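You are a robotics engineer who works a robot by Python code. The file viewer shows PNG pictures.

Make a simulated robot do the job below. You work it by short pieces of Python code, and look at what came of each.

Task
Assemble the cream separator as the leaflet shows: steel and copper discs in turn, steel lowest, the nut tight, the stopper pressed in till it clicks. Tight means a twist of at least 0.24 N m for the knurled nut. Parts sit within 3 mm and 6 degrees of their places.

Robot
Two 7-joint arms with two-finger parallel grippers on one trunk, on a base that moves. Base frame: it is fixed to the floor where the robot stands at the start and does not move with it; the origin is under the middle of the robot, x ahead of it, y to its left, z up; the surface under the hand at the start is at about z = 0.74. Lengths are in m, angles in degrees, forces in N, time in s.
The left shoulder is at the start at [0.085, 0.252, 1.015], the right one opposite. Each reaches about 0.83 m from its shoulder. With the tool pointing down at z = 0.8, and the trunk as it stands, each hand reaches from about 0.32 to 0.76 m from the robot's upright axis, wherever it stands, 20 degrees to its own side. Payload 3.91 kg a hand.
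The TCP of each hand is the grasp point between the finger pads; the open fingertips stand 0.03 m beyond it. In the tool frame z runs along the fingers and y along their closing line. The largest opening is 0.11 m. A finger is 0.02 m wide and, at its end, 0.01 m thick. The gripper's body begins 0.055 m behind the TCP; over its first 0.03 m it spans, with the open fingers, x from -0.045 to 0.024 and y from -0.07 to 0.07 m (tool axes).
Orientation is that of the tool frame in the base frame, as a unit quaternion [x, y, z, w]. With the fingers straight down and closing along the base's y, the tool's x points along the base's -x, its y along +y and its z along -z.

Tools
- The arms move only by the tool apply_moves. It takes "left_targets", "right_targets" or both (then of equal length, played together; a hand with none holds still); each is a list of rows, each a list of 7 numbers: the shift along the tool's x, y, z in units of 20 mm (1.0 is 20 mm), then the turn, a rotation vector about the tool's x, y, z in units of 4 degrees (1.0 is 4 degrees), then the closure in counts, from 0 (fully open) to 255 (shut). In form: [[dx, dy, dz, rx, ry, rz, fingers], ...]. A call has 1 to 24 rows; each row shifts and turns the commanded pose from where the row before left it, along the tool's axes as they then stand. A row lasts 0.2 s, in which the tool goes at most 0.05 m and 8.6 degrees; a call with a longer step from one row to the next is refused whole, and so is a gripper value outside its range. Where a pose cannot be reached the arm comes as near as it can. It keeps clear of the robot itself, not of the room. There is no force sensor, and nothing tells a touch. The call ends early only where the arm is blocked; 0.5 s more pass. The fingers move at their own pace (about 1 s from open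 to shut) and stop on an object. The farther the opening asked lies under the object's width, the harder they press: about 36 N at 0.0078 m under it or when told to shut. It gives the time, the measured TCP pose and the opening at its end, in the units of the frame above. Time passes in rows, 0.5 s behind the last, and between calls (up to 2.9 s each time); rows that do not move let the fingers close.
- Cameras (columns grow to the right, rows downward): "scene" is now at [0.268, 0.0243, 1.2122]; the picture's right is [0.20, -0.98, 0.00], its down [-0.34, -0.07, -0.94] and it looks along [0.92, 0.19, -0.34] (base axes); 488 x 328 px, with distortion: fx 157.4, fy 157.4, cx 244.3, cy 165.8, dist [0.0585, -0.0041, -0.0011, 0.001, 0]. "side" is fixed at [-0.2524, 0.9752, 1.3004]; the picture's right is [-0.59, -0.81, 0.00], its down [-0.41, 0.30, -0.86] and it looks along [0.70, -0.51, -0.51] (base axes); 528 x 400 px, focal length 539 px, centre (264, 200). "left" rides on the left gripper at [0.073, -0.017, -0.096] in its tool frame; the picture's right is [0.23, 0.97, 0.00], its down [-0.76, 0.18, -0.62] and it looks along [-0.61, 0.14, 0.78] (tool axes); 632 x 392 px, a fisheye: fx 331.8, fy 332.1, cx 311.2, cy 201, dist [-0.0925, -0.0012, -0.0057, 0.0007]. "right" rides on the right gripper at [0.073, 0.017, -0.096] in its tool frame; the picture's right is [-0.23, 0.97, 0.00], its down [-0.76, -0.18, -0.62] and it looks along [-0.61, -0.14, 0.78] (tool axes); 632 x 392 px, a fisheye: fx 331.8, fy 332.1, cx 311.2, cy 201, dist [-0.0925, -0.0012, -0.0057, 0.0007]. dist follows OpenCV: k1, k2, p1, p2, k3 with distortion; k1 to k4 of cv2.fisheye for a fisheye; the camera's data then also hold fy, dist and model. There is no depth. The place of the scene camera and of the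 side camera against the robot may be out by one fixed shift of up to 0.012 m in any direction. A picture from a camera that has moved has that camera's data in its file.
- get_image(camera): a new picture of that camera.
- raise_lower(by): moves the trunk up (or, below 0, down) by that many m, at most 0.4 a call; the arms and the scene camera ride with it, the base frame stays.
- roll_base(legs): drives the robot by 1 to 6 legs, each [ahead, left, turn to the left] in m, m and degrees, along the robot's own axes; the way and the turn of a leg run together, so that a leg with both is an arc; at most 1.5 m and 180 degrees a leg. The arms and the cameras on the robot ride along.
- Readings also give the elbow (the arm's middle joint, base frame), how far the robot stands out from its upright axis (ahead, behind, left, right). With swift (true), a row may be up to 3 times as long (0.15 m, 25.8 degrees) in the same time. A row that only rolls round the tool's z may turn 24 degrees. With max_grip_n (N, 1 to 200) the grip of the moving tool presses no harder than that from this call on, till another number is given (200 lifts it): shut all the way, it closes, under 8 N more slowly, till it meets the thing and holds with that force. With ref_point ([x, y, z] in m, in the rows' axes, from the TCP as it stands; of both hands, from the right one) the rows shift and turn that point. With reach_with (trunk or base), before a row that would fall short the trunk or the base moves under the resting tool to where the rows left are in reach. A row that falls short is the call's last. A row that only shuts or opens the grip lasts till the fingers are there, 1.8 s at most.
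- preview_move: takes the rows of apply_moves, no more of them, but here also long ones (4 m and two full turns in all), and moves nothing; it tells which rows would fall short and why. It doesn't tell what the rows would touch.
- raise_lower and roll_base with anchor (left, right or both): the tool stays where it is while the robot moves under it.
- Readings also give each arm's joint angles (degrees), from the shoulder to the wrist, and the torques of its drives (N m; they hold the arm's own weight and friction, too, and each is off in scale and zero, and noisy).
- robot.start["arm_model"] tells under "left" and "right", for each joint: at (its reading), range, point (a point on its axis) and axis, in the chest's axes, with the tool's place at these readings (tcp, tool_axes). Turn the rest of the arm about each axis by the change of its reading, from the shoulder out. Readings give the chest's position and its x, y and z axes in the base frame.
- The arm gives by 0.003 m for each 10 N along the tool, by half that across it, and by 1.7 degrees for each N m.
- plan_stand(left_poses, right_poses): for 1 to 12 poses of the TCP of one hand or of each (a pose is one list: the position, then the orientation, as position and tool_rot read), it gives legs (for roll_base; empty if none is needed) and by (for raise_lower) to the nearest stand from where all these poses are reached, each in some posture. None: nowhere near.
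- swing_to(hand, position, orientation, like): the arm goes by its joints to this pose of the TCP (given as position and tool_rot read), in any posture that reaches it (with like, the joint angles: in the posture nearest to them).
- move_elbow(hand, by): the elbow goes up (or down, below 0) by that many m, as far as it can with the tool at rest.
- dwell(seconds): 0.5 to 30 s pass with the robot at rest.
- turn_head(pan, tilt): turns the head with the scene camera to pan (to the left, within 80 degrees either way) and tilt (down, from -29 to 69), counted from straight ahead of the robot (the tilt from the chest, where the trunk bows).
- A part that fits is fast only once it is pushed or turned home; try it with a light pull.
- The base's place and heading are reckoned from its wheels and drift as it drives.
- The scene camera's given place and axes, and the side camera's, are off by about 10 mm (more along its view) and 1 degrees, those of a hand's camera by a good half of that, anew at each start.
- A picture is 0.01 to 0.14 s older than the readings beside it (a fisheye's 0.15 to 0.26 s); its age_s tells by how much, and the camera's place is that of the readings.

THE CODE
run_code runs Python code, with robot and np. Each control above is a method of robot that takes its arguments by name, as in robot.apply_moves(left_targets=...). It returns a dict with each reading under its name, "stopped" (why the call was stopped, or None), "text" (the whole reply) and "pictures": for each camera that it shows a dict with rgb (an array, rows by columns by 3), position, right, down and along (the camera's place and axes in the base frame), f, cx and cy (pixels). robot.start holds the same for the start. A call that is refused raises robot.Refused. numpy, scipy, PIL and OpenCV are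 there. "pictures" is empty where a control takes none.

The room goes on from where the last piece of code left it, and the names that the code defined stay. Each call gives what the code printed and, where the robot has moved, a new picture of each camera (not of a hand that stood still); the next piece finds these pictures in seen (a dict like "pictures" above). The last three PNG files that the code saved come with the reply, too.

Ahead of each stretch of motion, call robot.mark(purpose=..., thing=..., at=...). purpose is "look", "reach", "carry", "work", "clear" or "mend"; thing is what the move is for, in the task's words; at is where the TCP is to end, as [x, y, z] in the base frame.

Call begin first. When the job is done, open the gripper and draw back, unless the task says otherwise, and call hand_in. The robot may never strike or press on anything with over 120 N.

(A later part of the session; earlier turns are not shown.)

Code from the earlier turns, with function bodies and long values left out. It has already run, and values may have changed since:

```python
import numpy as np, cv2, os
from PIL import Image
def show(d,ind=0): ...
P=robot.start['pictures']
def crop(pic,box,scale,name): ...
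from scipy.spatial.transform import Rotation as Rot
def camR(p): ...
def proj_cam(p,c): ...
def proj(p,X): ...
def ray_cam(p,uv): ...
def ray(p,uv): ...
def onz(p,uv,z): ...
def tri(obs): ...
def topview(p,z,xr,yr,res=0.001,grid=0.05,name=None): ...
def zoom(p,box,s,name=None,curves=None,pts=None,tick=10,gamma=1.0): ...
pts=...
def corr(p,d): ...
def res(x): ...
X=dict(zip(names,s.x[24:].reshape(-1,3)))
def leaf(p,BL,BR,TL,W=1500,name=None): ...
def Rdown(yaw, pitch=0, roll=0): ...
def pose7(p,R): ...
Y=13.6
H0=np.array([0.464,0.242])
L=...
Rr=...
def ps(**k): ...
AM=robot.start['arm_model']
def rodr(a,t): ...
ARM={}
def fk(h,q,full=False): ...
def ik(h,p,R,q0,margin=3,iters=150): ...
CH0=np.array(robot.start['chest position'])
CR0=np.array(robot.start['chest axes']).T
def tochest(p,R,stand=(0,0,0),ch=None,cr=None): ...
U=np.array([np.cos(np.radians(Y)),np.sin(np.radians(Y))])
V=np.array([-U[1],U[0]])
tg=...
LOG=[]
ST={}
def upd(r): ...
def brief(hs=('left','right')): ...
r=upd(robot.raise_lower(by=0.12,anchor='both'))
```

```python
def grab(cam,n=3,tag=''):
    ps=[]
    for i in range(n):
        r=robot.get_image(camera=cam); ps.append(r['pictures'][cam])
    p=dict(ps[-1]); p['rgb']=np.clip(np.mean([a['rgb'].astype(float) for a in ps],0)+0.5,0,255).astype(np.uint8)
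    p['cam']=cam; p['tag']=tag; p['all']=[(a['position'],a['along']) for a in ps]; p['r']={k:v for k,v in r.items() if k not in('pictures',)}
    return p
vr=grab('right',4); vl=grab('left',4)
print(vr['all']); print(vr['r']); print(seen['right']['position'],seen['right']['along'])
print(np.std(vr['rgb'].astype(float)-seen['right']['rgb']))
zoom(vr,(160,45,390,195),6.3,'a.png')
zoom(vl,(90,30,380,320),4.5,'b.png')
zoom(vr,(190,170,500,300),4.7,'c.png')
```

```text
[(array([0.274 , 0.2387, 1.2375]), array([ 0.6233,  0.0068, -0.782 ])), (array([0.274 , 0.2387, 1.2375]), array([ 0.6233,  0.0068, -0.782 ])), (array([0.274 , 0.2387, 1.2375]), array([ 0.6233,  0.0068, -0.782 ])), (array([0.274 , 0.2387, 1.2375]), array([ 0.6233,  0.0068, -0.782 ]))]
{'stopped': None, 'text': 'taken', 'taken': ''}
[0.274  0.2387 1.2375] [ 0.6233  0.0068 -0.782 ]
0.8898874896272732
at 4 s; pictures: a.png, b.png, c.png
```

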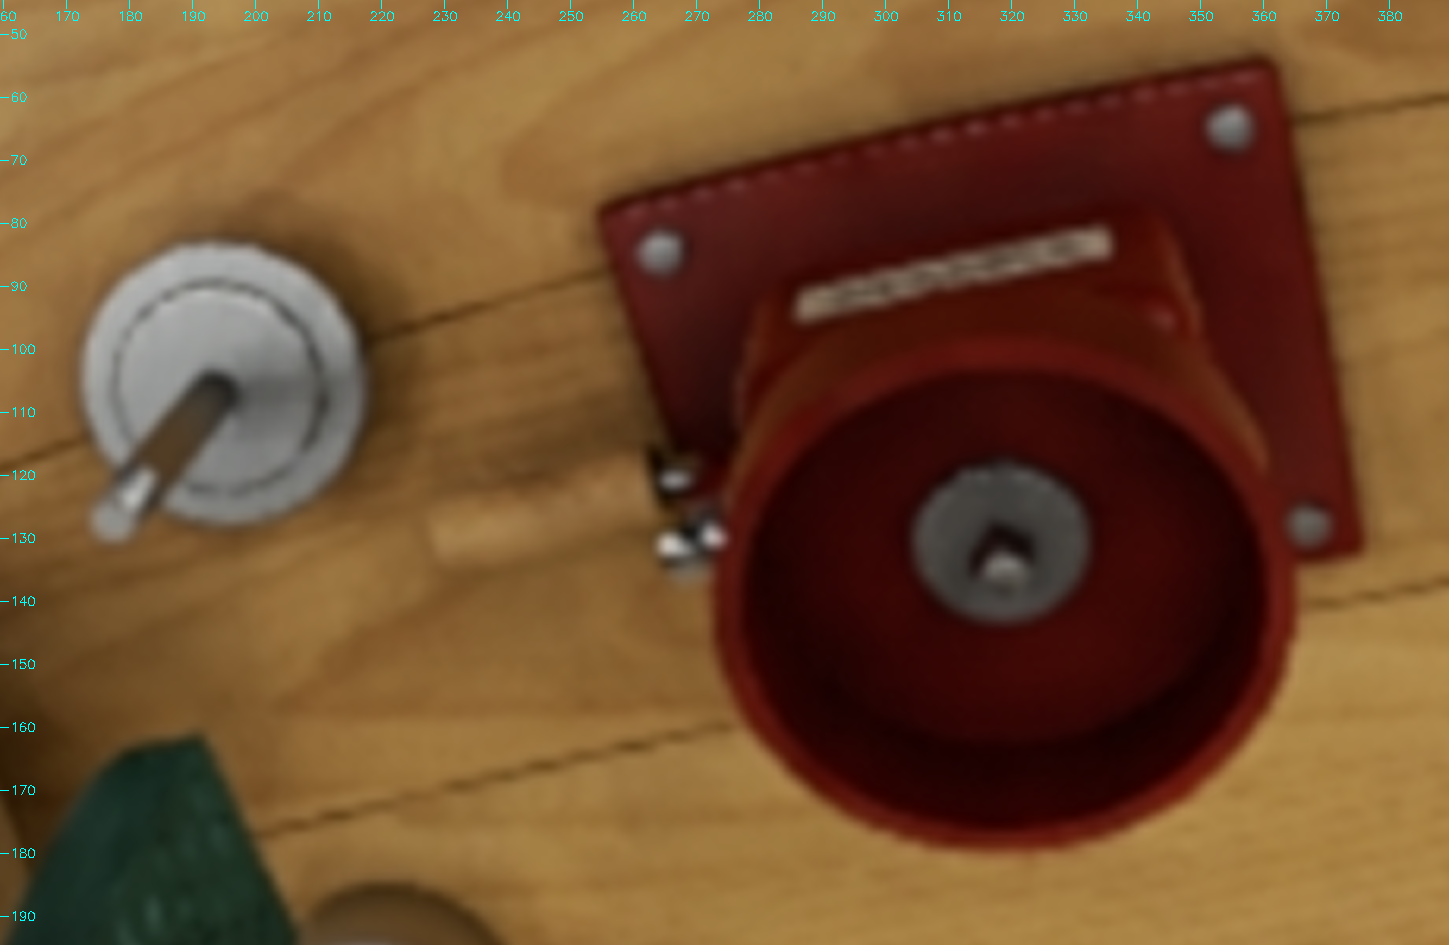

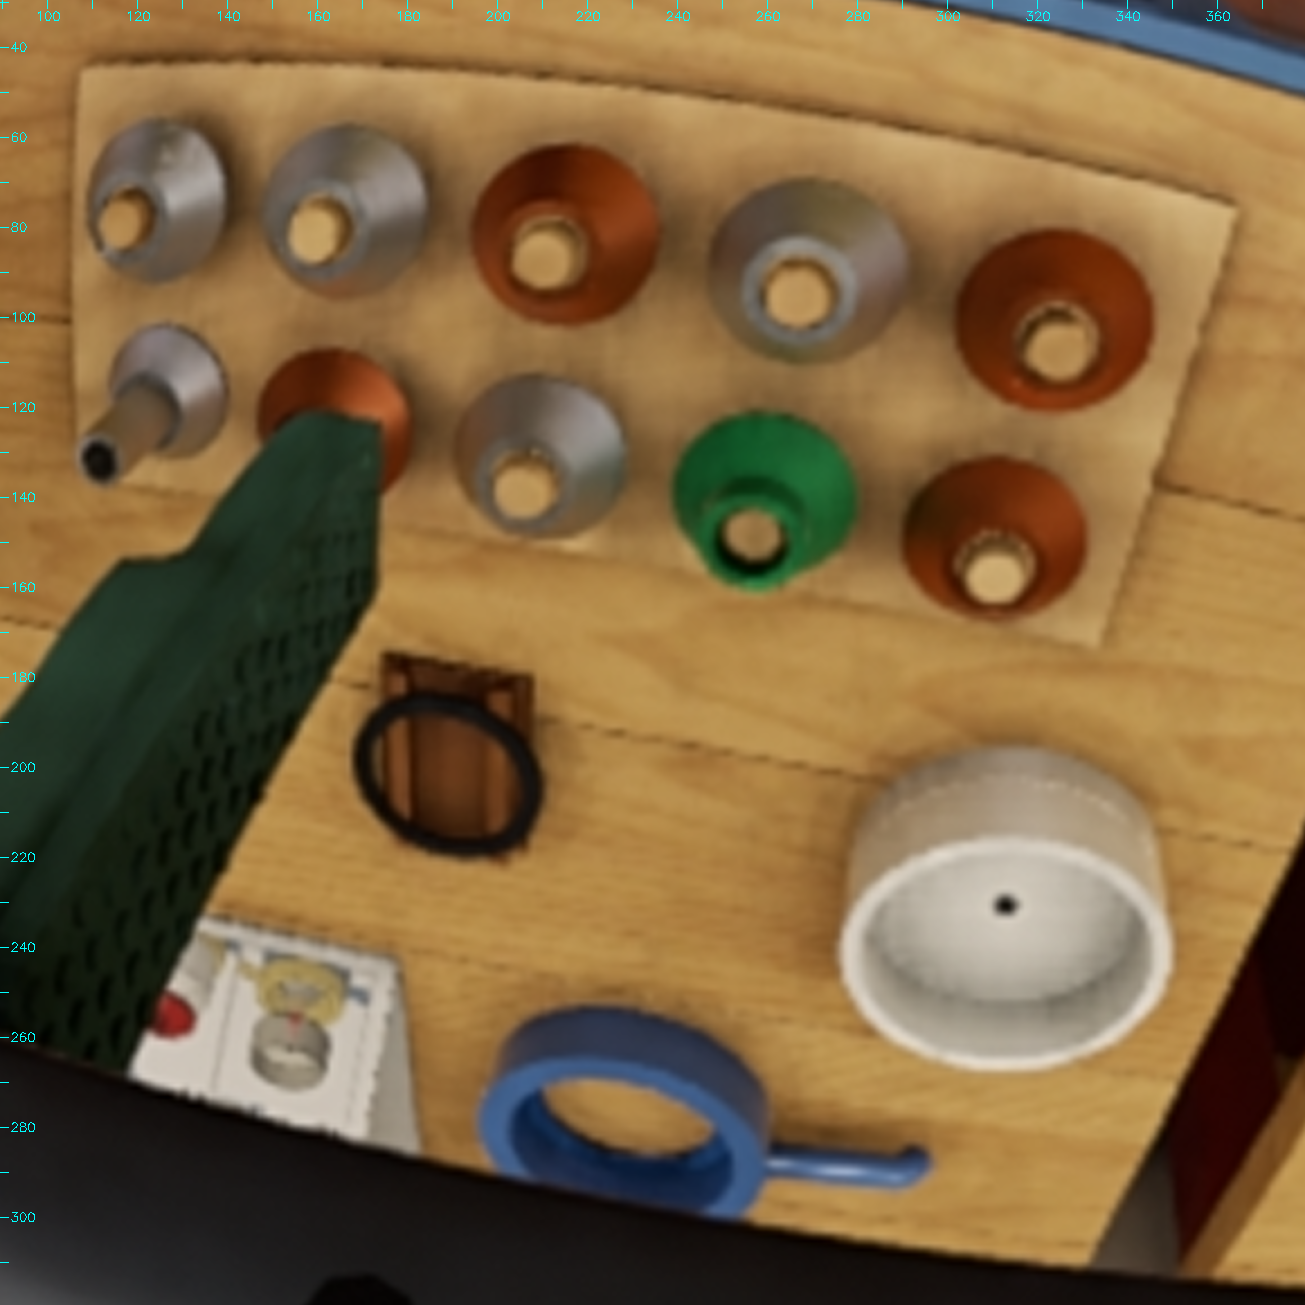

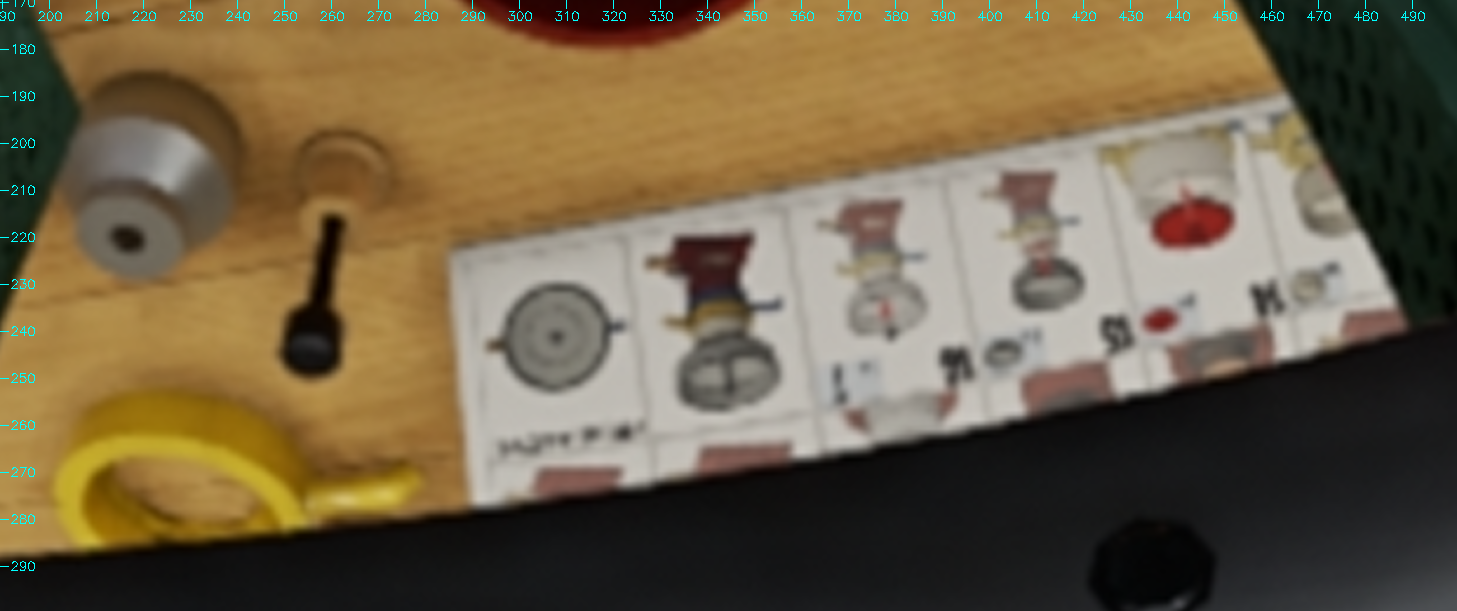

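```python
def tool_of(r,h): return np.array(r[h+'_position']),Rot.from_quat(r[h+'_tool_rot'])
for r,ps in((robot.start,P),(ST,{'left':vl,'right':vr})):
    for h in('left','right'):
        p,R=tool_of(r,h); c=ps[h]
        print(h,R.inv().apply(c['position']-p)); print((camR(c)@R.as_matrix()))
NOM={}
for h,sg in(('left',1),('right',-1)):
    a=np.radians(13.17)*sg; t=np.radians(38.55)
    right=np.array([np.sin(a),np.cos(a),0]); hor=np.array([-np.cos(a),np.sin(a),0])
    along=hor*np.sin(t)+np.array([0,0,np.cos(t)]); down=np.cross(along,right)
    NOM[h]=(np.array([0.073,-0.017*sg,-0.096]),np.array([right,down,along])); print(NOM[h])
def toolcam(h,v):
    q=dict(v); q['position']=NOM[h][0]; q['right'],q['down'],q['along']=NOM[h][1]; return q
ims=[]
for h,v in(('left',vl),('right',vr)):
    tc=toolcam(h,v); w=0.055
    cur=[proj(tc,np.array([[x,sy*w,z] for z in np.linspace(-0.055,0.03,40) for x in(-0.01,0.01)]+[[x,sy*w,0.03] for x in np.linspace(-0.01,0.01,10)])) for sy in(-1,1)]
    zoom(v,(20,95,620,330),2.5,'a.png' if h=='left' else 'b.png',curves=cur,gamma=0.6)
```

```text
left [ 0.0735 -0.0172 -0.097 ]
[[ 0.2269  0.9739  0.0001]
 [-0.7619  0.1776 -0.6228]
 [-0.6066  0.1412  0.7823]]
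right [ 0.0706  0.0171 -0.0961]
[[-0.2266  0.974   0.0024]
 [-0.762  -0.1758 -0.6233]
 [-0.6067 -0.1431  0.782 ]]
left [ 0.0747 -0.0172 -0.0969]
[[ 0.228   0.9737  0.0009]
 [-0.7603  0.1786 -0.6246]
 [-0.6083  0.1417  0.781 ]]
right [ 0.0703  0.0154 -0.0946]
[[-0.2231  0.9748  0.0006]
 [-0.7624 -0.1741 -0.6233]
 [-0.6075 -0.1395  0.782 ]]
(array([ 0.073, -0.017, -0.096]), array([[ 0.2278,  0.9737,  0.    ],
       [-0.7615,  0.1782, -0.6232],
       [-0.6068,  0.142 ,  0.7821]]))
(array([ 0.073,  0.017, -0.096]), array([[-0.2278,  0.9737,  0.    ],
       [-0.7615, -0.1782, -0.6232],
       [-0.6068, -0.142 ,  0.7821]]))
at 4 s; pictures: a.png, b.png
```

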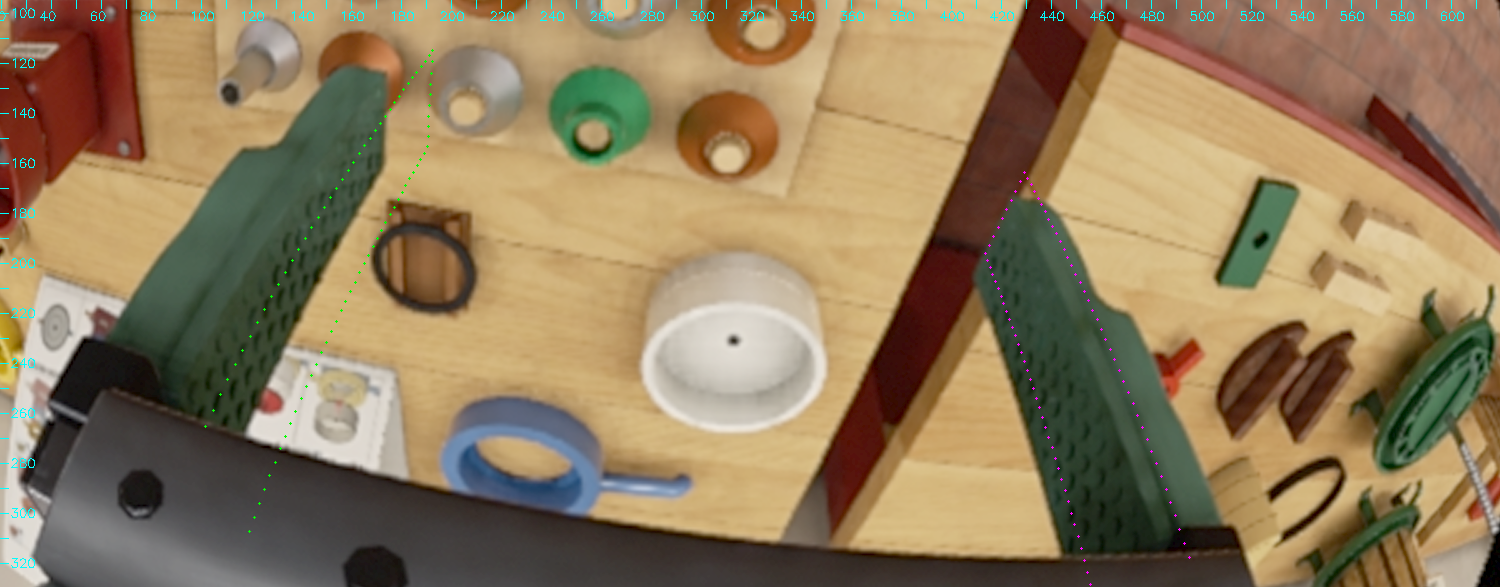

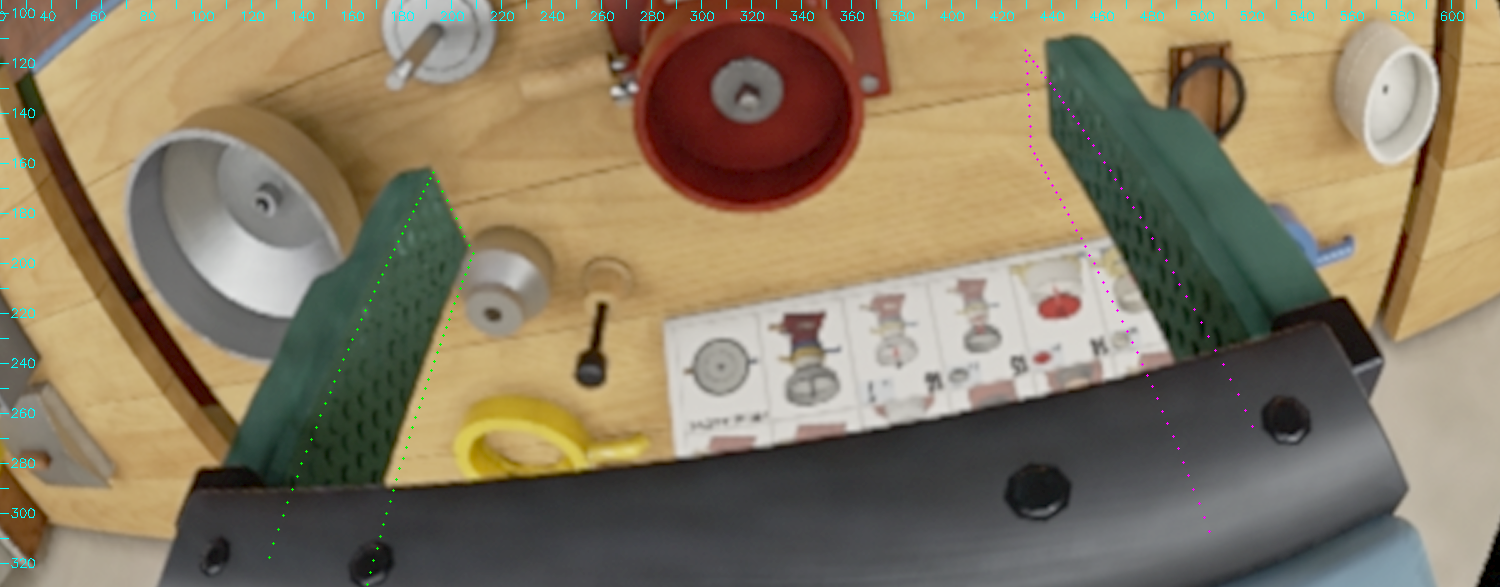

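```python
import time; print(os.cpu_count())
CMD={h:[np.array(ST[h+'_position']),Rdown(13.7),0.0] for h in('left','right')}
def cnt(w): return float(np.clip(255*(1-w/0.11),0,255))
def smooth_path(p0,wps,blend):
    P_=[np.asarray(p0,float)]+[np.asarray(w,float) for w in wps]; out=[P_[0]]; key=[0.0]; 
    for i in range(1,len(P_)):
        if i<len(P_)-1:
            a,b,c=P_[i-1],P_[i],P_[i+1]; la,lc=np.linalg.norm(b-a),np.linalg.norm(c-b)
            bl=blend[i-1] if np.ndim(blend) else blend
            da=min(bl,la*(0.5 if i>1 else 0.9)); dc=min(bl,lc*(0.5 if i<len(P_)-2 else 0.9))
            s=b+(a-b)*da/max(la,1e-9); e=b+(c-b)*dc/max(lc,1e-9)
            for t in np.linspace(0,1,11):
                out.append((1-t)**2*s+2*t*(1-t)*b+t*t*e); key.append(i if abs(t-0.5)<1e-6 else np.nan)
        else: out.append(P_[i]); key.append(i)
    out=np.array(out); s=np.r_[0,np.cumsum(np.linalg.norm(np.diff(out,axis=0),axis=1))]; key=np.array(key)
    return out,s,s[~np.isnan(key)]
def plan(h,wps,v=0.2,w=30,blend=0.04,n=None,ease=True,start=None):
    """wps: list of (pos,Rot|None,count|None). returns list of (p,R,c)"""
    p0,R0,c0=start or CMD[h]; Rs=[R0]; cs=[c0]
    for q in wps:
        Rs.append(q[1] if len(q)>1 and q[1] is not None else Rs[-1]); cs.append(q[2] if len(q)>2 and q[2] is not None else cs[-1])
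    pts_,s,ks=smooth_path(p0,[q[0] for q in wps],blend)
    vs=v if np.ndim(v) else [v]*len(wps)
    dur=np.array([max((ks[i+1]-ks[i])/vs[i],np.degrees((Rs[i].inv()*Rs[i+1]).magnitude())/w,1e-3) for i in range(len(wps))])
    T=np.r_[0,np.cumsum(dur)]
    N=max(1,int(np.ceil(T[-1]/0.2+(1 if ease and T[-1]>0.25 else 0))))
    if n: N=max(N,n)
    wt=np.ones(N)
    if ease and N>=3: wt[0]=wt[-1]=0.5
    tt=np.cumsum(wt)/wt.sum()*T[-1]; out=[]
    for t in tt:
        i=min(np.searchsorted(T,t,side='left')-1,len(wps)-1); i=max(i,0); f=min(1,(t-T[i])/dur[i])
        ss=ks[i]+f*(ks[i+1]-ks[i]); p=np.array([np.interp(ss,s,pts_[:,k]) for k in range(3)])
        R=Rs[i]*Rot.from_rotvec(f*(Rs[i].inv()*Rs[i+1]).as_rotvec()); out.append((p,R,cs[i]+f*(cs[i+1]-cs[i])))
    return out
def torows(h,traj,start=None):
    p,R,c=start or CMD[h]; rows=[]
    for (p1,R1,c1) in traj:
        rows.append([float(a) for a in np.r_[R.inv().apply(p1-p)/0.02,np.degrees((R.inv()*R1).as_rotvec())/4,np.clip(c1,0,255)]]); p,R=p1,R1
    return rows
def pad(t,n,h): 
    t=list(t)
    while len(t)<n: t.append(t[-1] if t else tuple(CMD[h]))
    return t
HIST={'left':[],'right':[]}
def run(left=None,right=None,quiet=False,**kw):
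    tr={h:t for h,t in(('left',left),('right',right)) if t is not None}; n=max(len(t) for t in tr.values())
    tr={h:pad(t,n,h) for h,t in tr.items()}
    k=int(np.ceil(n/24)); cuts=np.linspace(0,n,k+1).astype(int)
    for a,b in zip(cuts[:-1],cuts[1:]):
        r=upd(robot.apply_moves(**{h+'_targets':torows(h,t[a:b]) for h,t in tr.items()},**kw))
        for h,t in tr.items():
            CMD[h]=list(t[b-1]); p,R=tool_of(r,h); HIST[h].append((CMD[h][0].copy(),p))
            if not quiet: print(h,'cmd',CMD[h][0],'read-cmd mm',np.round((p-CMD[h][0])*1000,1),'rot',np.round(np.degrees((R*CMD[h][1].inv()).as_rotvec()),2),'w',r[h+'_grip_width'],'\n    q',r[h+'_joint angles'],'tau',r[h+'_joint torques'])
        if r['stopped']: print('STOPPED',r['stopped'],r['text']); return r
    if not quiet: print('t',r['t'],'rows',n,'chest',r['chest position'])
    return r
def prev(left=None,right=None):
    for h,t in(('left',left),('right',right)):
        if t is None: continue
        if len(t)>24: t=[t[int(round(i))] for i in np.linspace(0,len(t)-1,24)]
        print(h,len(t),robot.preview_move(**{h+'_targets':torows(h,t)})['text'])
def simq(h,traj):
    ch=np.array(ST['chest position']); cr=np.array(ST['chest axes']).T; q=np.radians(ST[h+'_joint angles']); out=[]
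    for p,R,c in traj:
        q,e=ik(h,cr.T@(p-ch),cr.T@R.as_matrix(),q); out.append(np.r_[np.round(np.degrees(q)),round(e*1000,1)])
    return np.array(out)
tr=plan('right',[([0.43,0.09,1.00],Rdown(25),cnt(0.09)),([0.455,0.045,0.90],Rdown(30),cnt(0.05)),([0.455,0.045,0.83],),([0.455,0.045,1.0],),([0.464,0.242,1.0],),([0.464,0.242,0.92],)])
tl=plan('left',[([0.50,0.585,0.98],Rdown(13.6,10),cnt(0.1)),([0.482,0.59,0.80],Rdown(13.6)),([0.482,0.59,1.02],),([0.464,0.242,1.02],),([0.464,0.242,0.89],)])
prev(tl,tr); print(simq('right',tr)[::3]); print(simq('left',tl)[::3])
```

```text
2
left 24 left hand would fall short: row 19, 20, 21, 22, 23, 24 (row 19: joint 2 at its end (1 is at the shoulder); short by 0.069 m and 0.0 degrees; another posture of the arm reaches the last pose; with reach_with the robot looks for a place from which the rows are in reach)
right 21 every row is in reach
[[ 135.   12.  -74.  105.  112. -103.   96.    0.]
 [ 126.   28.  -78.  117.  104. -101.   84.    0.]
 [ 116.   43.  -82.  122.   93.  -96.   67.    0.]
 [ 105.   48.  -90.  120.   78.  -86.   56.    0.]
 [ 114.   49.  -83.  122.   90.  -95.   57.    0.]
 [ 119.   33.  -81.  111.   95.  -98.   63.    0.]
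 [ 118.   15.  -84.   94.   91.  -96.   63.    0.]]
[[ 55.  114.  -17.  125.  115.  -87.   25.    0. ]
 [ 11.  118.   18.  117.  112.  -74.   33.    0.2]
 [-13.  134.   29.  102.  115.  -60.   34.    0. ]
 [-30.  144.   35.   87.  117.  -55.   32.    0.1]
 [-48.  144.   41.   79.  113.  -55.   30.    0. ]
 [-34.  141.   43.   83.  117.  -67.   30.    0. ]
 [-27.  144.   48.   87.  120.  -74.   36.    0.1]
 [-59.  144.   99.   95.   94.  -99.   62.   14.6]
 [-59.  144.   99.  102.   94.  -93.   81.  103.6]
 [-51.  144.   77.  110.   94.  -68.   87.  129.1]]
at 4 s; pictures: scene, side
```

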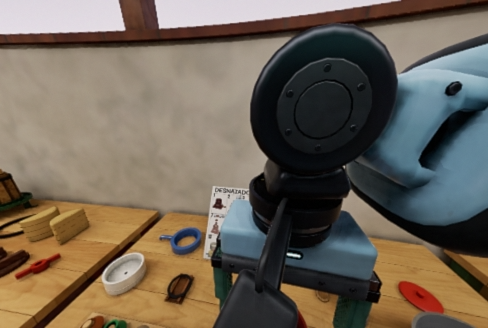

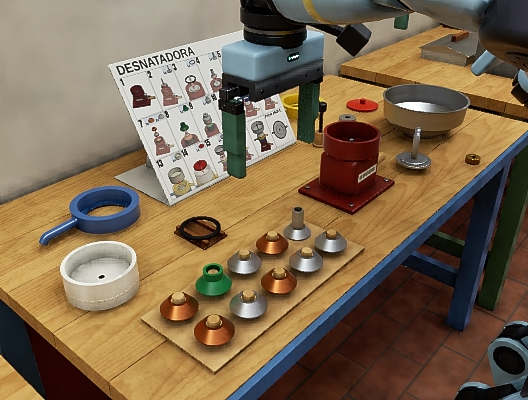

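```python
VW=[]
def addview(p,h,r,stand,tag):
    v=dict(p); v['hand']=h; v['stand']=stand; v['tag']=tag; v['id']=len(VW)
    if h in('left','right'):
        tp,tR=tool_of(r,h); Rm=camR(v).T@NOM[h][1]; tp2=np.asarray(v['position'])-Rm@NOM[h][0]
        v['tR']=Rot.from_matrix([Rm,Rm,tR.as_matrix()]).mean().as_matrix(); v['tp']=(tp+tp2)/2; v['w']=r[h+'_grip_width']; v['tp_read']=tp; v['tp_cam']=tp2
        v['cmd']=CMD[h][0].copy() if stand>0 else None
    VW.append(v); return v
addview(P['left'],'left',robot.start,0,'L0'); addview(P['right'],'right',robot.start,0,'R0'); addview(P['side'],'side',None,-1,'S0')
addview(vl,'left',ST,1,'L1'); addview(vr,'right',ST,1,'R1')
STAND=1
def snap(h,tag,n=2):
    v=addview(grab(h,n),h,ST,STAND if h!='side' else -1,tag); print('view',v['id'],tag); return v
robot.mark(purpose='reach',thing='bowl base',at=[0.455,0.045,0.825])
r=run(right=plan('right',[([0.425,0.085,0.985],Rdown(30),cnt(0.075))]))
v=snap('right','R2'); zoom(v,(130,0,632,300),3,'a.png')
```

```text
right cmd [0.425 0.085 0.985] read-cmd mm [ 1.  -0.8 -1.3] rot [0.11 0.03 0.13] w 0.0752 
    q [119.0, 41.8, -84.7, 123.4, 95.0, -94.6, 65.4] tau [15.38, -0.36, 7.96, -0.46, 0.02, -0.02, -0.03]
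t 6.2 rows 7 chest [0.0419, 0.148, 1.1419]
view 5 R2
at 6 s; pictures: scene, right, side, a.png
```

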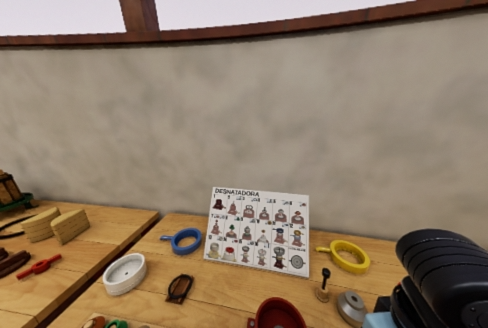

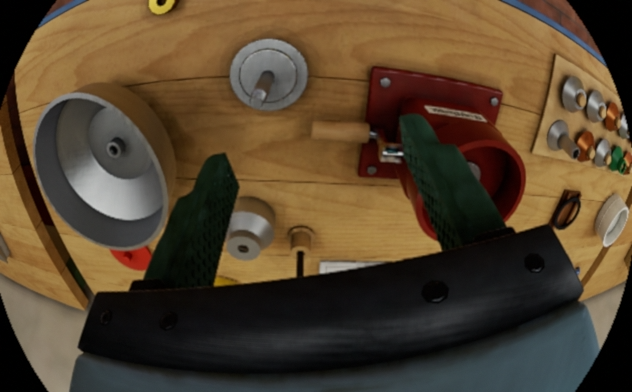

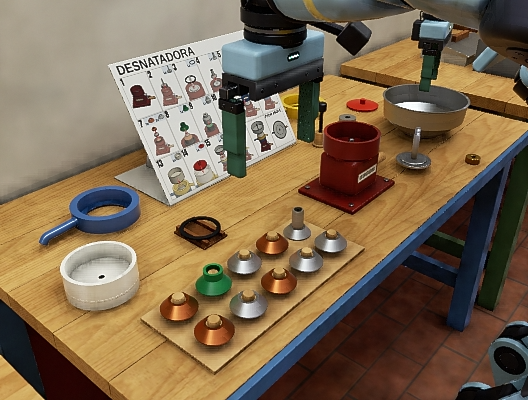

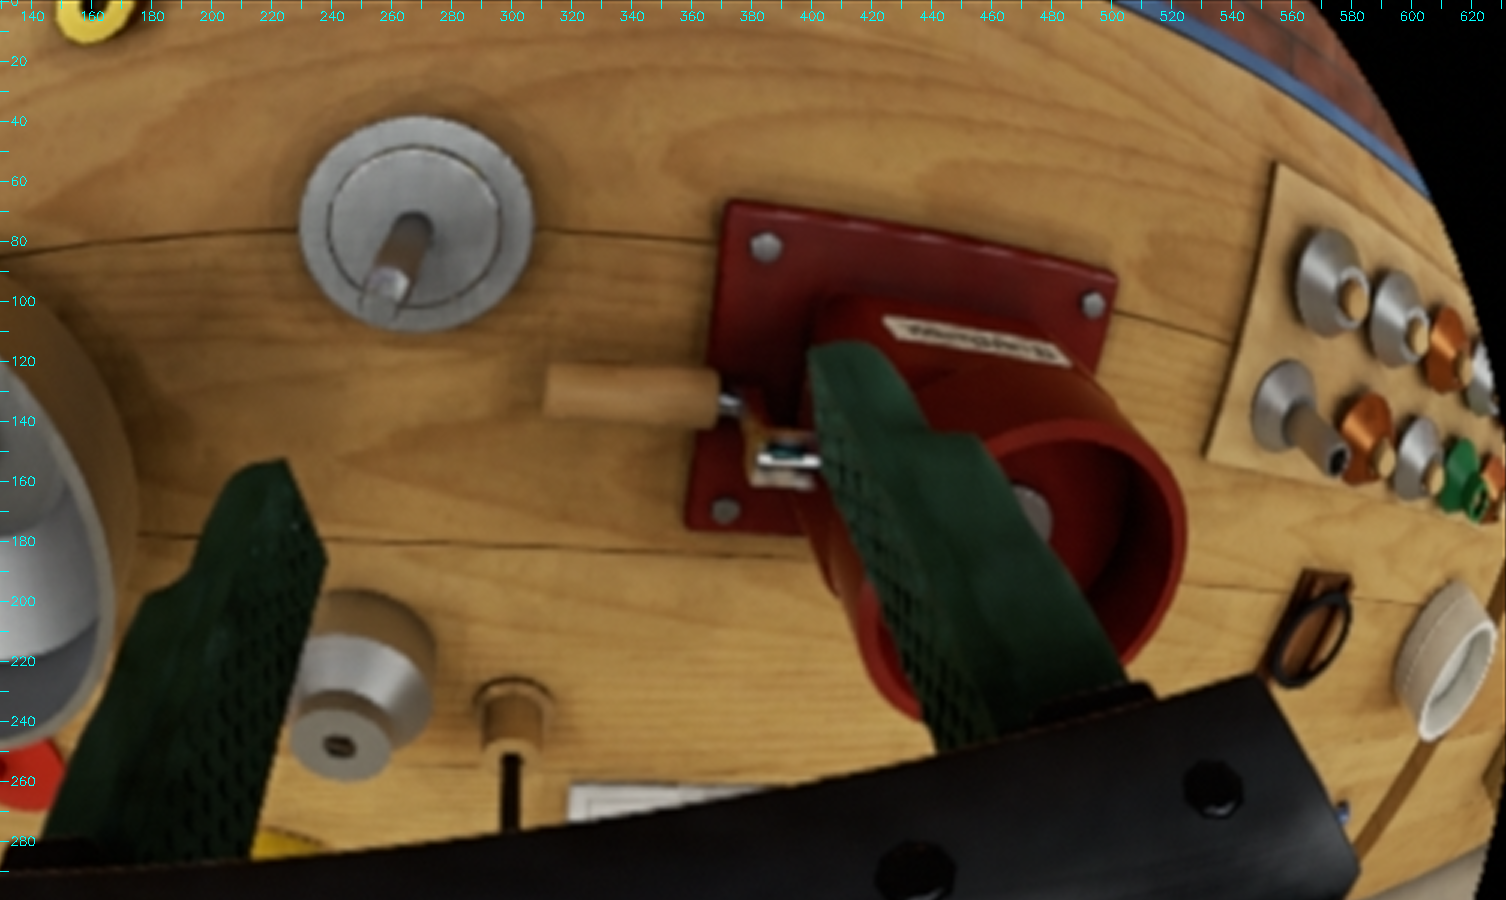

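```python
def tiles(items,cols,name,s=10,half=28,gamma=0.6):
    ims=[zoom(v,(int(c[0])-half,int(c[1])-half,int(c[0])+half,int(c[1])+half),s,gamma=gamma) for v,c in items]
    while len(ims)%cols: ims.append(np.zeros_like(ims[0]))
    Image.fromarray(np.vstack([np.hstack(ims[i:i+cols]) for i in range(0,len(ims),cols)])).save(name)
tiles([(VW[1],(195,178)),(VW[1],(445,130)),(VW[5],(225,170)),(VW[5],(408,135)),(VW[0],(168,142)),(VW[0],(422,188))],3,'a.png',s=9)
tiles([(VW[4],(195,178)),(VW[4],(445,130)),(VW[3],(168,142)),(VW[3],(422,188))],2,'b.png',s=9)
```

```text
at 6 s; pictures: a.png, b.png
```

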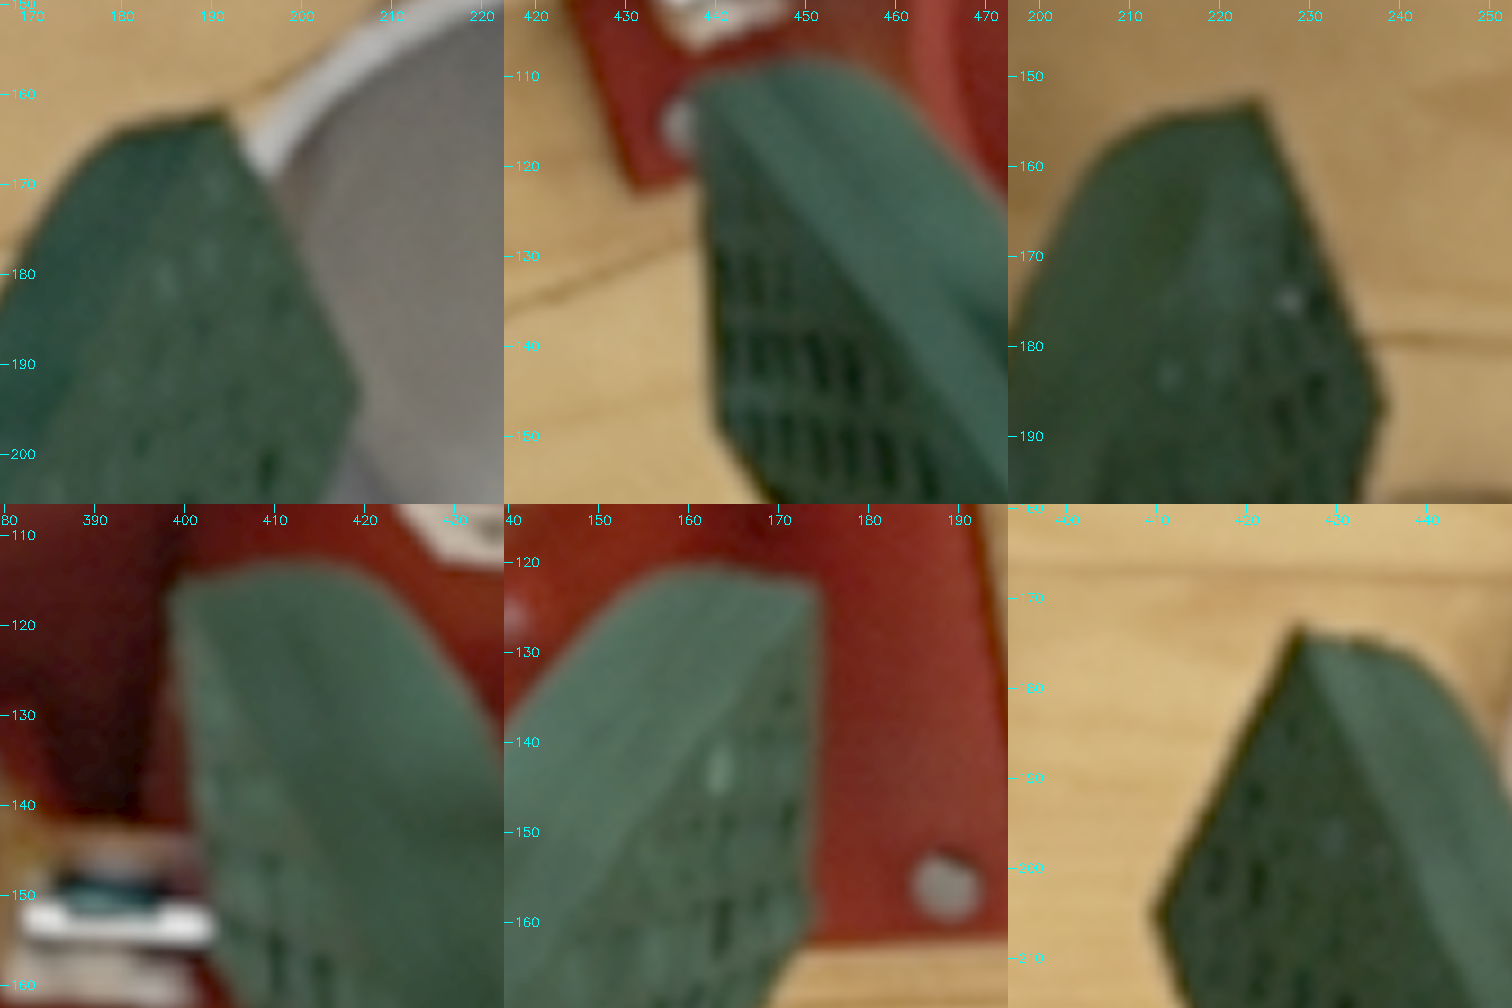

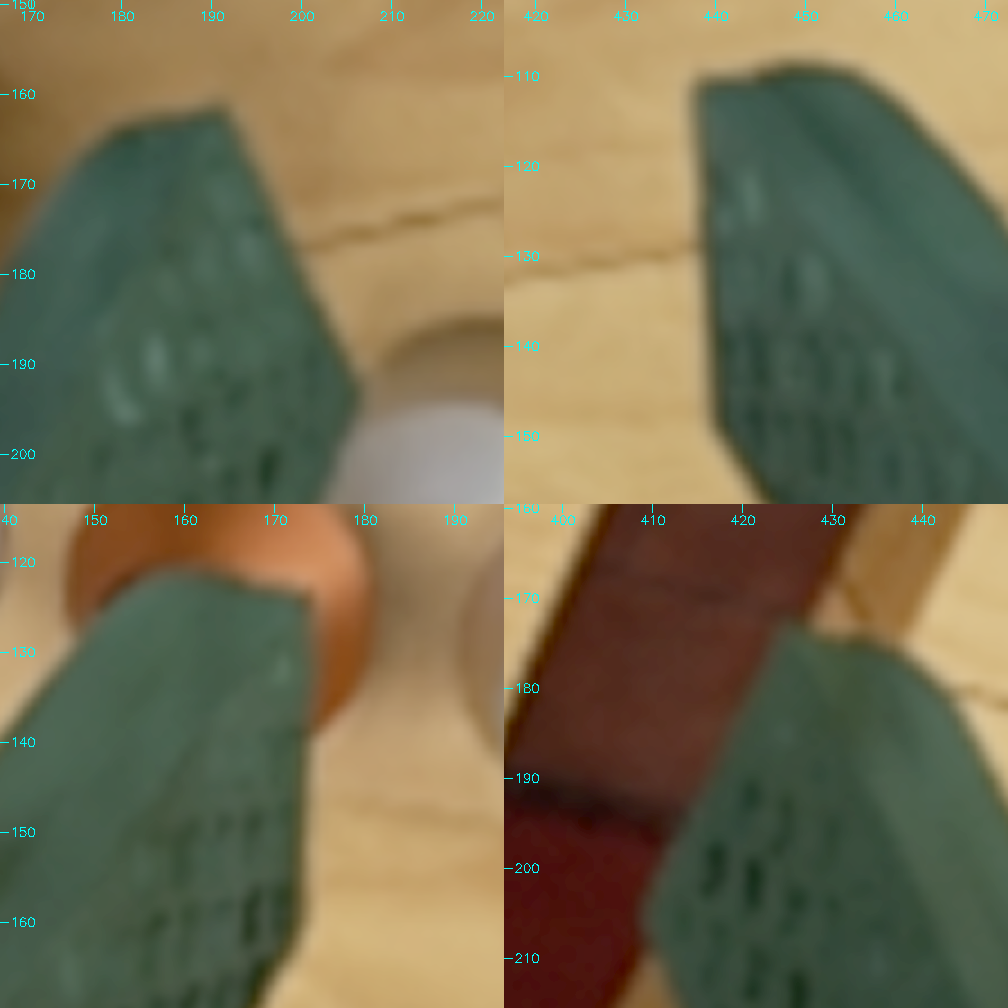

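```python
import scipy.sparse as sp, scipy.sparse.linalg as spl
from scipy.ndimage import map_coordinates, gaussian_filter, gaussian_filter1d
PAR={}; PRI={}; BLK={}
def par(n,val,sig=None,mean=None,reset=False):
    if n not in PAR or reset: PAR[n]=np.atleast_1d(np.array(val,float))
    if sig is not None: PRI[n]=(np.atleast_1d(np.array(val if mean is None else mean,float)),np.ones(len(PAR[n]))*sig)
def expm(r): return cv2.Rodrigues(np.asarray(r,float))[0]
def logm(R): return Rot.from_matrix(R).as_rotvec()
def vcam(v,x=None):
    x=PAR['v%d'%v['id']] if x is None else x
    return x[:3],v['Rc0']@expm(x[3:]).T
def hecam(h,x=None):
    x=PAR['he_'+h] if x is None else x
    return NOM[h][0]+x[:3],NOM[h][1]@expm(x[3:]).T
def wproj(v,X,x=None):
    o,R=vcam(v,x); return proj_cam(v,(np.asarray(X,float)-o)@R.T)
def tproj(v,X,x=None):
    o,R=hecam(v['hand'],x); return proj_cam(v,(np.asarray(X,float)-o)@R.T)
def wonz(v,uv,z,x=None):
    o,R=vcam(v,x); d=ray_cam(v,uv)@R; return o+d*((z-o[2])/d[...,2])[...,None]
def vpic(v):
    q=dict(v); o,R=vcam(v); q['position']=o; q['right'],q['down'],q['along']=R; return q
def vtool(v,x=None,he=None):
    o,R=vcam(v,x); hp,hR=hecam(v['hand'],he); tR=R.T@hR; return o-tR@hp,tR
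def standT(s,p,R,x=None):
    x=PAR['st%d'%s] if x is None else x; Rz=expm([0,0,x[2]]); c=np.array([0.464,0.242,0])
    return Rz@(p-c)+c+np.array([x[0],x[1],0]),Rz@R
for h in NOM: par('he_'+h,np.zeros(6),np.r_[[0.004]*3,[0.008]*3])
par('st0',np.zeros(3),np.array([0.005,0.005,0.006])); par('st1',np.zeros(3),np.array([1e-6,1e-6,1e-6]))
par('zt',0.748,0.02); par('fing',[0.0102,0.028,0.0],np.array([0.0006,0.003,0.0006]),mean=[0.01,0.03,0])
def initview(v):
    n='v%d'%v['id']; v['Rc0']=camR(v); h=v['hand']
    if h in NOM:
        tp,tR=standT(v['stand'],v['tp'],v['tR']); hp,hR=hecam(h); v['Rc0']=hR@tR.T
        par(n,np.r_[tp+tR@hp,0,0,0],reset=True)
        def f(x,he,st,v=v):
            p,R=vtool(v,x,he); p0,R0=standT(v['stand'],v['tp'],v['tR'],st)
            return np.r_[(p-p0)/0.0008,logm(R@R0.T)/0.0015]
        BLK[('pri',v['id'])]=([n,'he_'+h,'st%d'%v['stand']],f,None)
    else: par(n,np.r_[v['position'],0,0,0],np.r_[[0.012]*3,[0.015]*3],reset=True)
for v in VW: initview(v)
def solve(free=None,iters=6,verbose=True,cov=False):
    names=[n for n in PAR if free is None or n in free]; off={}; N=0
    for n in names: off[n]=N; N+=len(PAR[n])
    bl=[(k,b) for k,b in BLK.items() if any(n in off for n in b[0])]
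    for it in range(iters):
        H=np.zeros((N,N)); g=np.zeros(N); cost=0
        for n in names:
            i=off[n]; m=len(PAR[n]); idx=np.arange(i,i+m)
            if n in PRI: mu,s=PRI[n]; H[idx,idx]+=1/s**2; g[idx]+=(PAR[n]-mu)/s**2
            H[idx,idx]+=1e2
        for k,(ns,f,rob) in bl:
            xs=[PAR[n] for n in ns]; r=f(*xs); J=[]; idx=[]
            for a,n in enumerate(ns):
                if n not in off: continue
                for j in range(len(xs[a])):
                    y=list(xs); y[a]=xs[a].copy(); y[a][j]+=1e-6; J.append((f(*y)-r)/1e-6); idx.append(off[n]+j)
            J=np.array(J).T; w=np.ones(len(r)) if rob is None else 1/(1+(r/rob)**2)
            np.add.at(H,np.ix_(idx,idx),J.T@(J*w[:,None])); np.add.at(g,idx,J.T@(w*r)); cost+=np.sum(w*r*r)
        d=-np.linalg.solve(H,g)
        for n in names: PAR[n]=PAR[n]+d[off[n]:off[n]+len(PAR[n])]
        if np.abs(d).max()<1e-5: break
    if verbose: print('cost',round(cost,1),'it',it,'N',N,'step',np.abs(d).max().round(6))
    C=np.sqrt(np.diag(np.linalg.inv(H))); 
    for n in names: SD[n]=C[off[n]:off[n]+len(PAR[n])]
SD={}
def addpt(v,name,uv,s=0.5):
    uv=np.array(uv,float); BLK[('pt',v['id'],name)]=(['v%d'%v['id'],name],lambda x,X,v=v,uv=uv:(wproj(v,X,x)-uv)/s,2.0)
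def addfing(v,sx,sy,uv,w=None,s=0.5):
    w=v['w'] if w is None else w; uv=np.array(uv,float)
    BLK[('fg',v['id'],sx,sy)]=(['he_'+v['hand'],'fing'],lambda he,f:(tproj(v,[sx*f[0],sy*(w/2+f[2]),f[1]],he)-uv)/s,2.0)
for a in [(4,1,-1,(191.6,161.3),.11),(4,-1,-1,(206.7,193.5),.11),(4,1,1,(437.4,110.2),.11),(4,-1,1,(440,149),.11),(5,1,-1,(224.5,152.2),.075),(5,-1,-1,(238.7,186.5),.075),(5,1,1,(398.2,114.8),.075),
          (3,1,-1,(174.5,122.8),.11),(3,-1,-1,(173.6,161.3),.11),(3,1,1,(425.4,172.2),.11),(3,-1,1,(409,205),.11)]: addfing(VW[a[0]],*a[1:])
for n,d in pts.items():
    if sum(c!='scene' for c in d)<2 or n in('boltBR',): continue
    par('p_'+n,X[n])
    for c,uv in d.items():
        if c!='scene': addpt(VW[{'left':0,'right':1,'side':2}[c]],'p_'+n,uv,1.0 if n[:2] in('lf','br') else 0.5)
par('p_boltBR',X['boltBR']); par('p_tankboss',X['tankboss']); addpt(VW[1],'p_tankboss',(257.2,177.4))
for i,d in {4:dict(boltFL=(354.7,64.9),boltFR=(264.2,84.6),boltBL=(367.2,128),studtop=(177.3,127.3),spindle=(318.7,135.3),hood=(216.6,220.3),tankboss=(124.7,175.7),nut=(123.3,79.3)),
            5:dict(boltFL=(493.8,101),boltFR=(384.6,81.8),boltBR=(371.2,169.6),studtop=(255.8,102),hood=(242.6,248.2),distr=(575.3,152.8)),
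            3:dict(F1=(116.4,78.8),F2=(159.8,80.8),F3=(210.8,86.8),F4=(266.7,95.3),F5=(324.5,106.8),B3=(205.8,138.2),B5=(310.5,157.4),distr=(111.2,132),cuphole=(312.8,230.6))}.items():
    for n,uv in d.items(): addpt(VW[i],'p_'+n,uv)
addpt(VW[1],'p_boltBR',(437.5,115.5),1.5)
solve()
def rep(*ns):
    for n in ns: print(n,np.round(PAR[n]*1000,2),'+-',np.round(SD.get(n,PAR[n]*0)*1000,2))
rep('he_left','he_right','st0','fing',*[n for n in PAR if n[:2]=='p_'])
def resid(kind,thr=0):
    for k,(ns,f,rob) in BLK.items():
        if k[0]==kind:
            r=f(*[PAR[n] for n in ns])
            if np.abs(r).max()>thr: print(k,np.round(r,1) if len(r)<8 else (len(r),np.round(np.median(np.abs(r)),2)))
resid('fg'); resid('pri'); resid('pt',1.5)
```

```text
cost 32.3 it 5 N 145 step 1.8e-05
he_left [-0.21  3.7   5.37 -8.45  3.97 -4.09] +- [0.76 0.52 2.06 2.86 4.44 2.01]
he_right [-4.04 -1.6   0.72  2.22  1.58  3.22] +- [0.74 0.49 2.09 2.68 4.   1.93]
st0 [-0.4   3.23  2.99] +- [0.98 0.98 1.97]
fing [ 9.66 27.06  0.47] +- [0.11 2.08 0.39]
p_boltFL [400.01 302.71 752.98] +- [1.45 1.14 2.56]
p_boltFR [434.17 165.94 752.38] +- [1.45 1.1  2.7 ]
p_boltBL [507.11 329.52 754.49] +- [1.88 1.27 2.91]
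p_nut [396.87 -89.97 749.95] +- [1.69 1.74 3.36]
p_studtop [461.97  47.85 835.88] +- [1.38 1.01 2.82]
p_studbase [460.85  47.83 761.93] +- [1.7  1.35 3.03]
p_spindle [470.13 248.   856.71] +- [1.42 1.03 2.63]
p_hood [669.49  66.68 800.4 ] +- [2.46 1.33 3.14]
p_stopper [681.62 144.27 849.87] +- [2.45 1.42 3.12]
p_float [ 816.11 -135.32  763.13] +- [4.73 2.95 4.55]
p_distr [389.59 449.6  799.1 ] +- [1.44 1.15 2.61]
p_lfBL [621.63 596.57 746.84] +- [3.45 1.99 3.9 ]
p_lfBR [724.08 187.67 742.39] +- [3.95 2.31 4.36]
p_lfTL [ 763.61  631.41 1008.17] +- [3.98 2.58 3.77]
p_cuphole [449.49 803.22 768.11] +- [2.3  1.88 3.15]
p_brdFR [283.56 378.26 743.52] +- [1.91 1.79 3.81]
p_brdFL [190.47 748.36 747.13] +- [2.25 1.91 3.27]
p_brdBL [345.01 786.42 747.39] +- [2.56 2.12 3.48]
p_brdBR [439.21 416.26 745.64] +- [2.66 1.73 4.55]
p_F1 [315.38 432.41 782.4 ] +- [1.43 1.18 2.83]
p_F2 [297.56 502.84 783.27] +- [1.43 1.12 2.77]
p_F3 [280.15 573.47 783.2 ] +- [1.45 1.13 2.72]
p_F4 [263.16 643.72 782.82] +- [1.5  1.23 2.72]
p_F5 [245.86 714.35 783.53] +- [1.56 1.39 2.74]
p_B2 [371.28 521.08 782.34] +- [1.64 1.17 2.85]
p_B3 [353.29 591.88 783.17] +- [1.63 1.19 2.79]
p_B5 [318.75 732.27 783.93] +- [1.72 1.48 2.82]
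p_boltBR [545.9  195.74 745.82] +- [18.1  12.92 32.67]
p_tankboss [ 590.51 -131.94  765.06] +- [3.45 2.72 5.28]
('fg', 4, 1, -1) [-1.3 -0.6]
('fg', 4, -1, -1) [0.3 0.4]
('fg', 4, 1, 1) [-0.1 -0.2]
('fg', 4, -1, 1) [-1.5 -0.5]
('fg', 5, 1, -1) [-0.1 -0.4]
('fg', 5, -1, -1) [1.1 0.3]
('fg', 5, 1, 1) [1.  1.9]
('fg', 3, 1, -1) [-0.1  0. ]
('fg', 3, -1, -1) [ 0.1 -0.1]
('fg', 3, 1, 1) [-0.1  0.1]
('fg', 3, -1, 1) [ 0.2 -0.2]
('pri', 0) [ 0.   0.  -0.2  0.1  0.1 -0.2]
('pri', 1) [-0.   0.1 -0.4 -0.4 -0.1  0.4]
('pri', 3) [ 0.3  0.2  0.   0.1 -0.   0.2]
('pri', 4) [-0.7 -0.1 -0.7 -0.2  0.6  0.3]
('pri', 5) [ 0.5 -0.2  1.2  0.6 -0.2 -0.7]
at 6 s; pictures: none, as the robot has not moved
```

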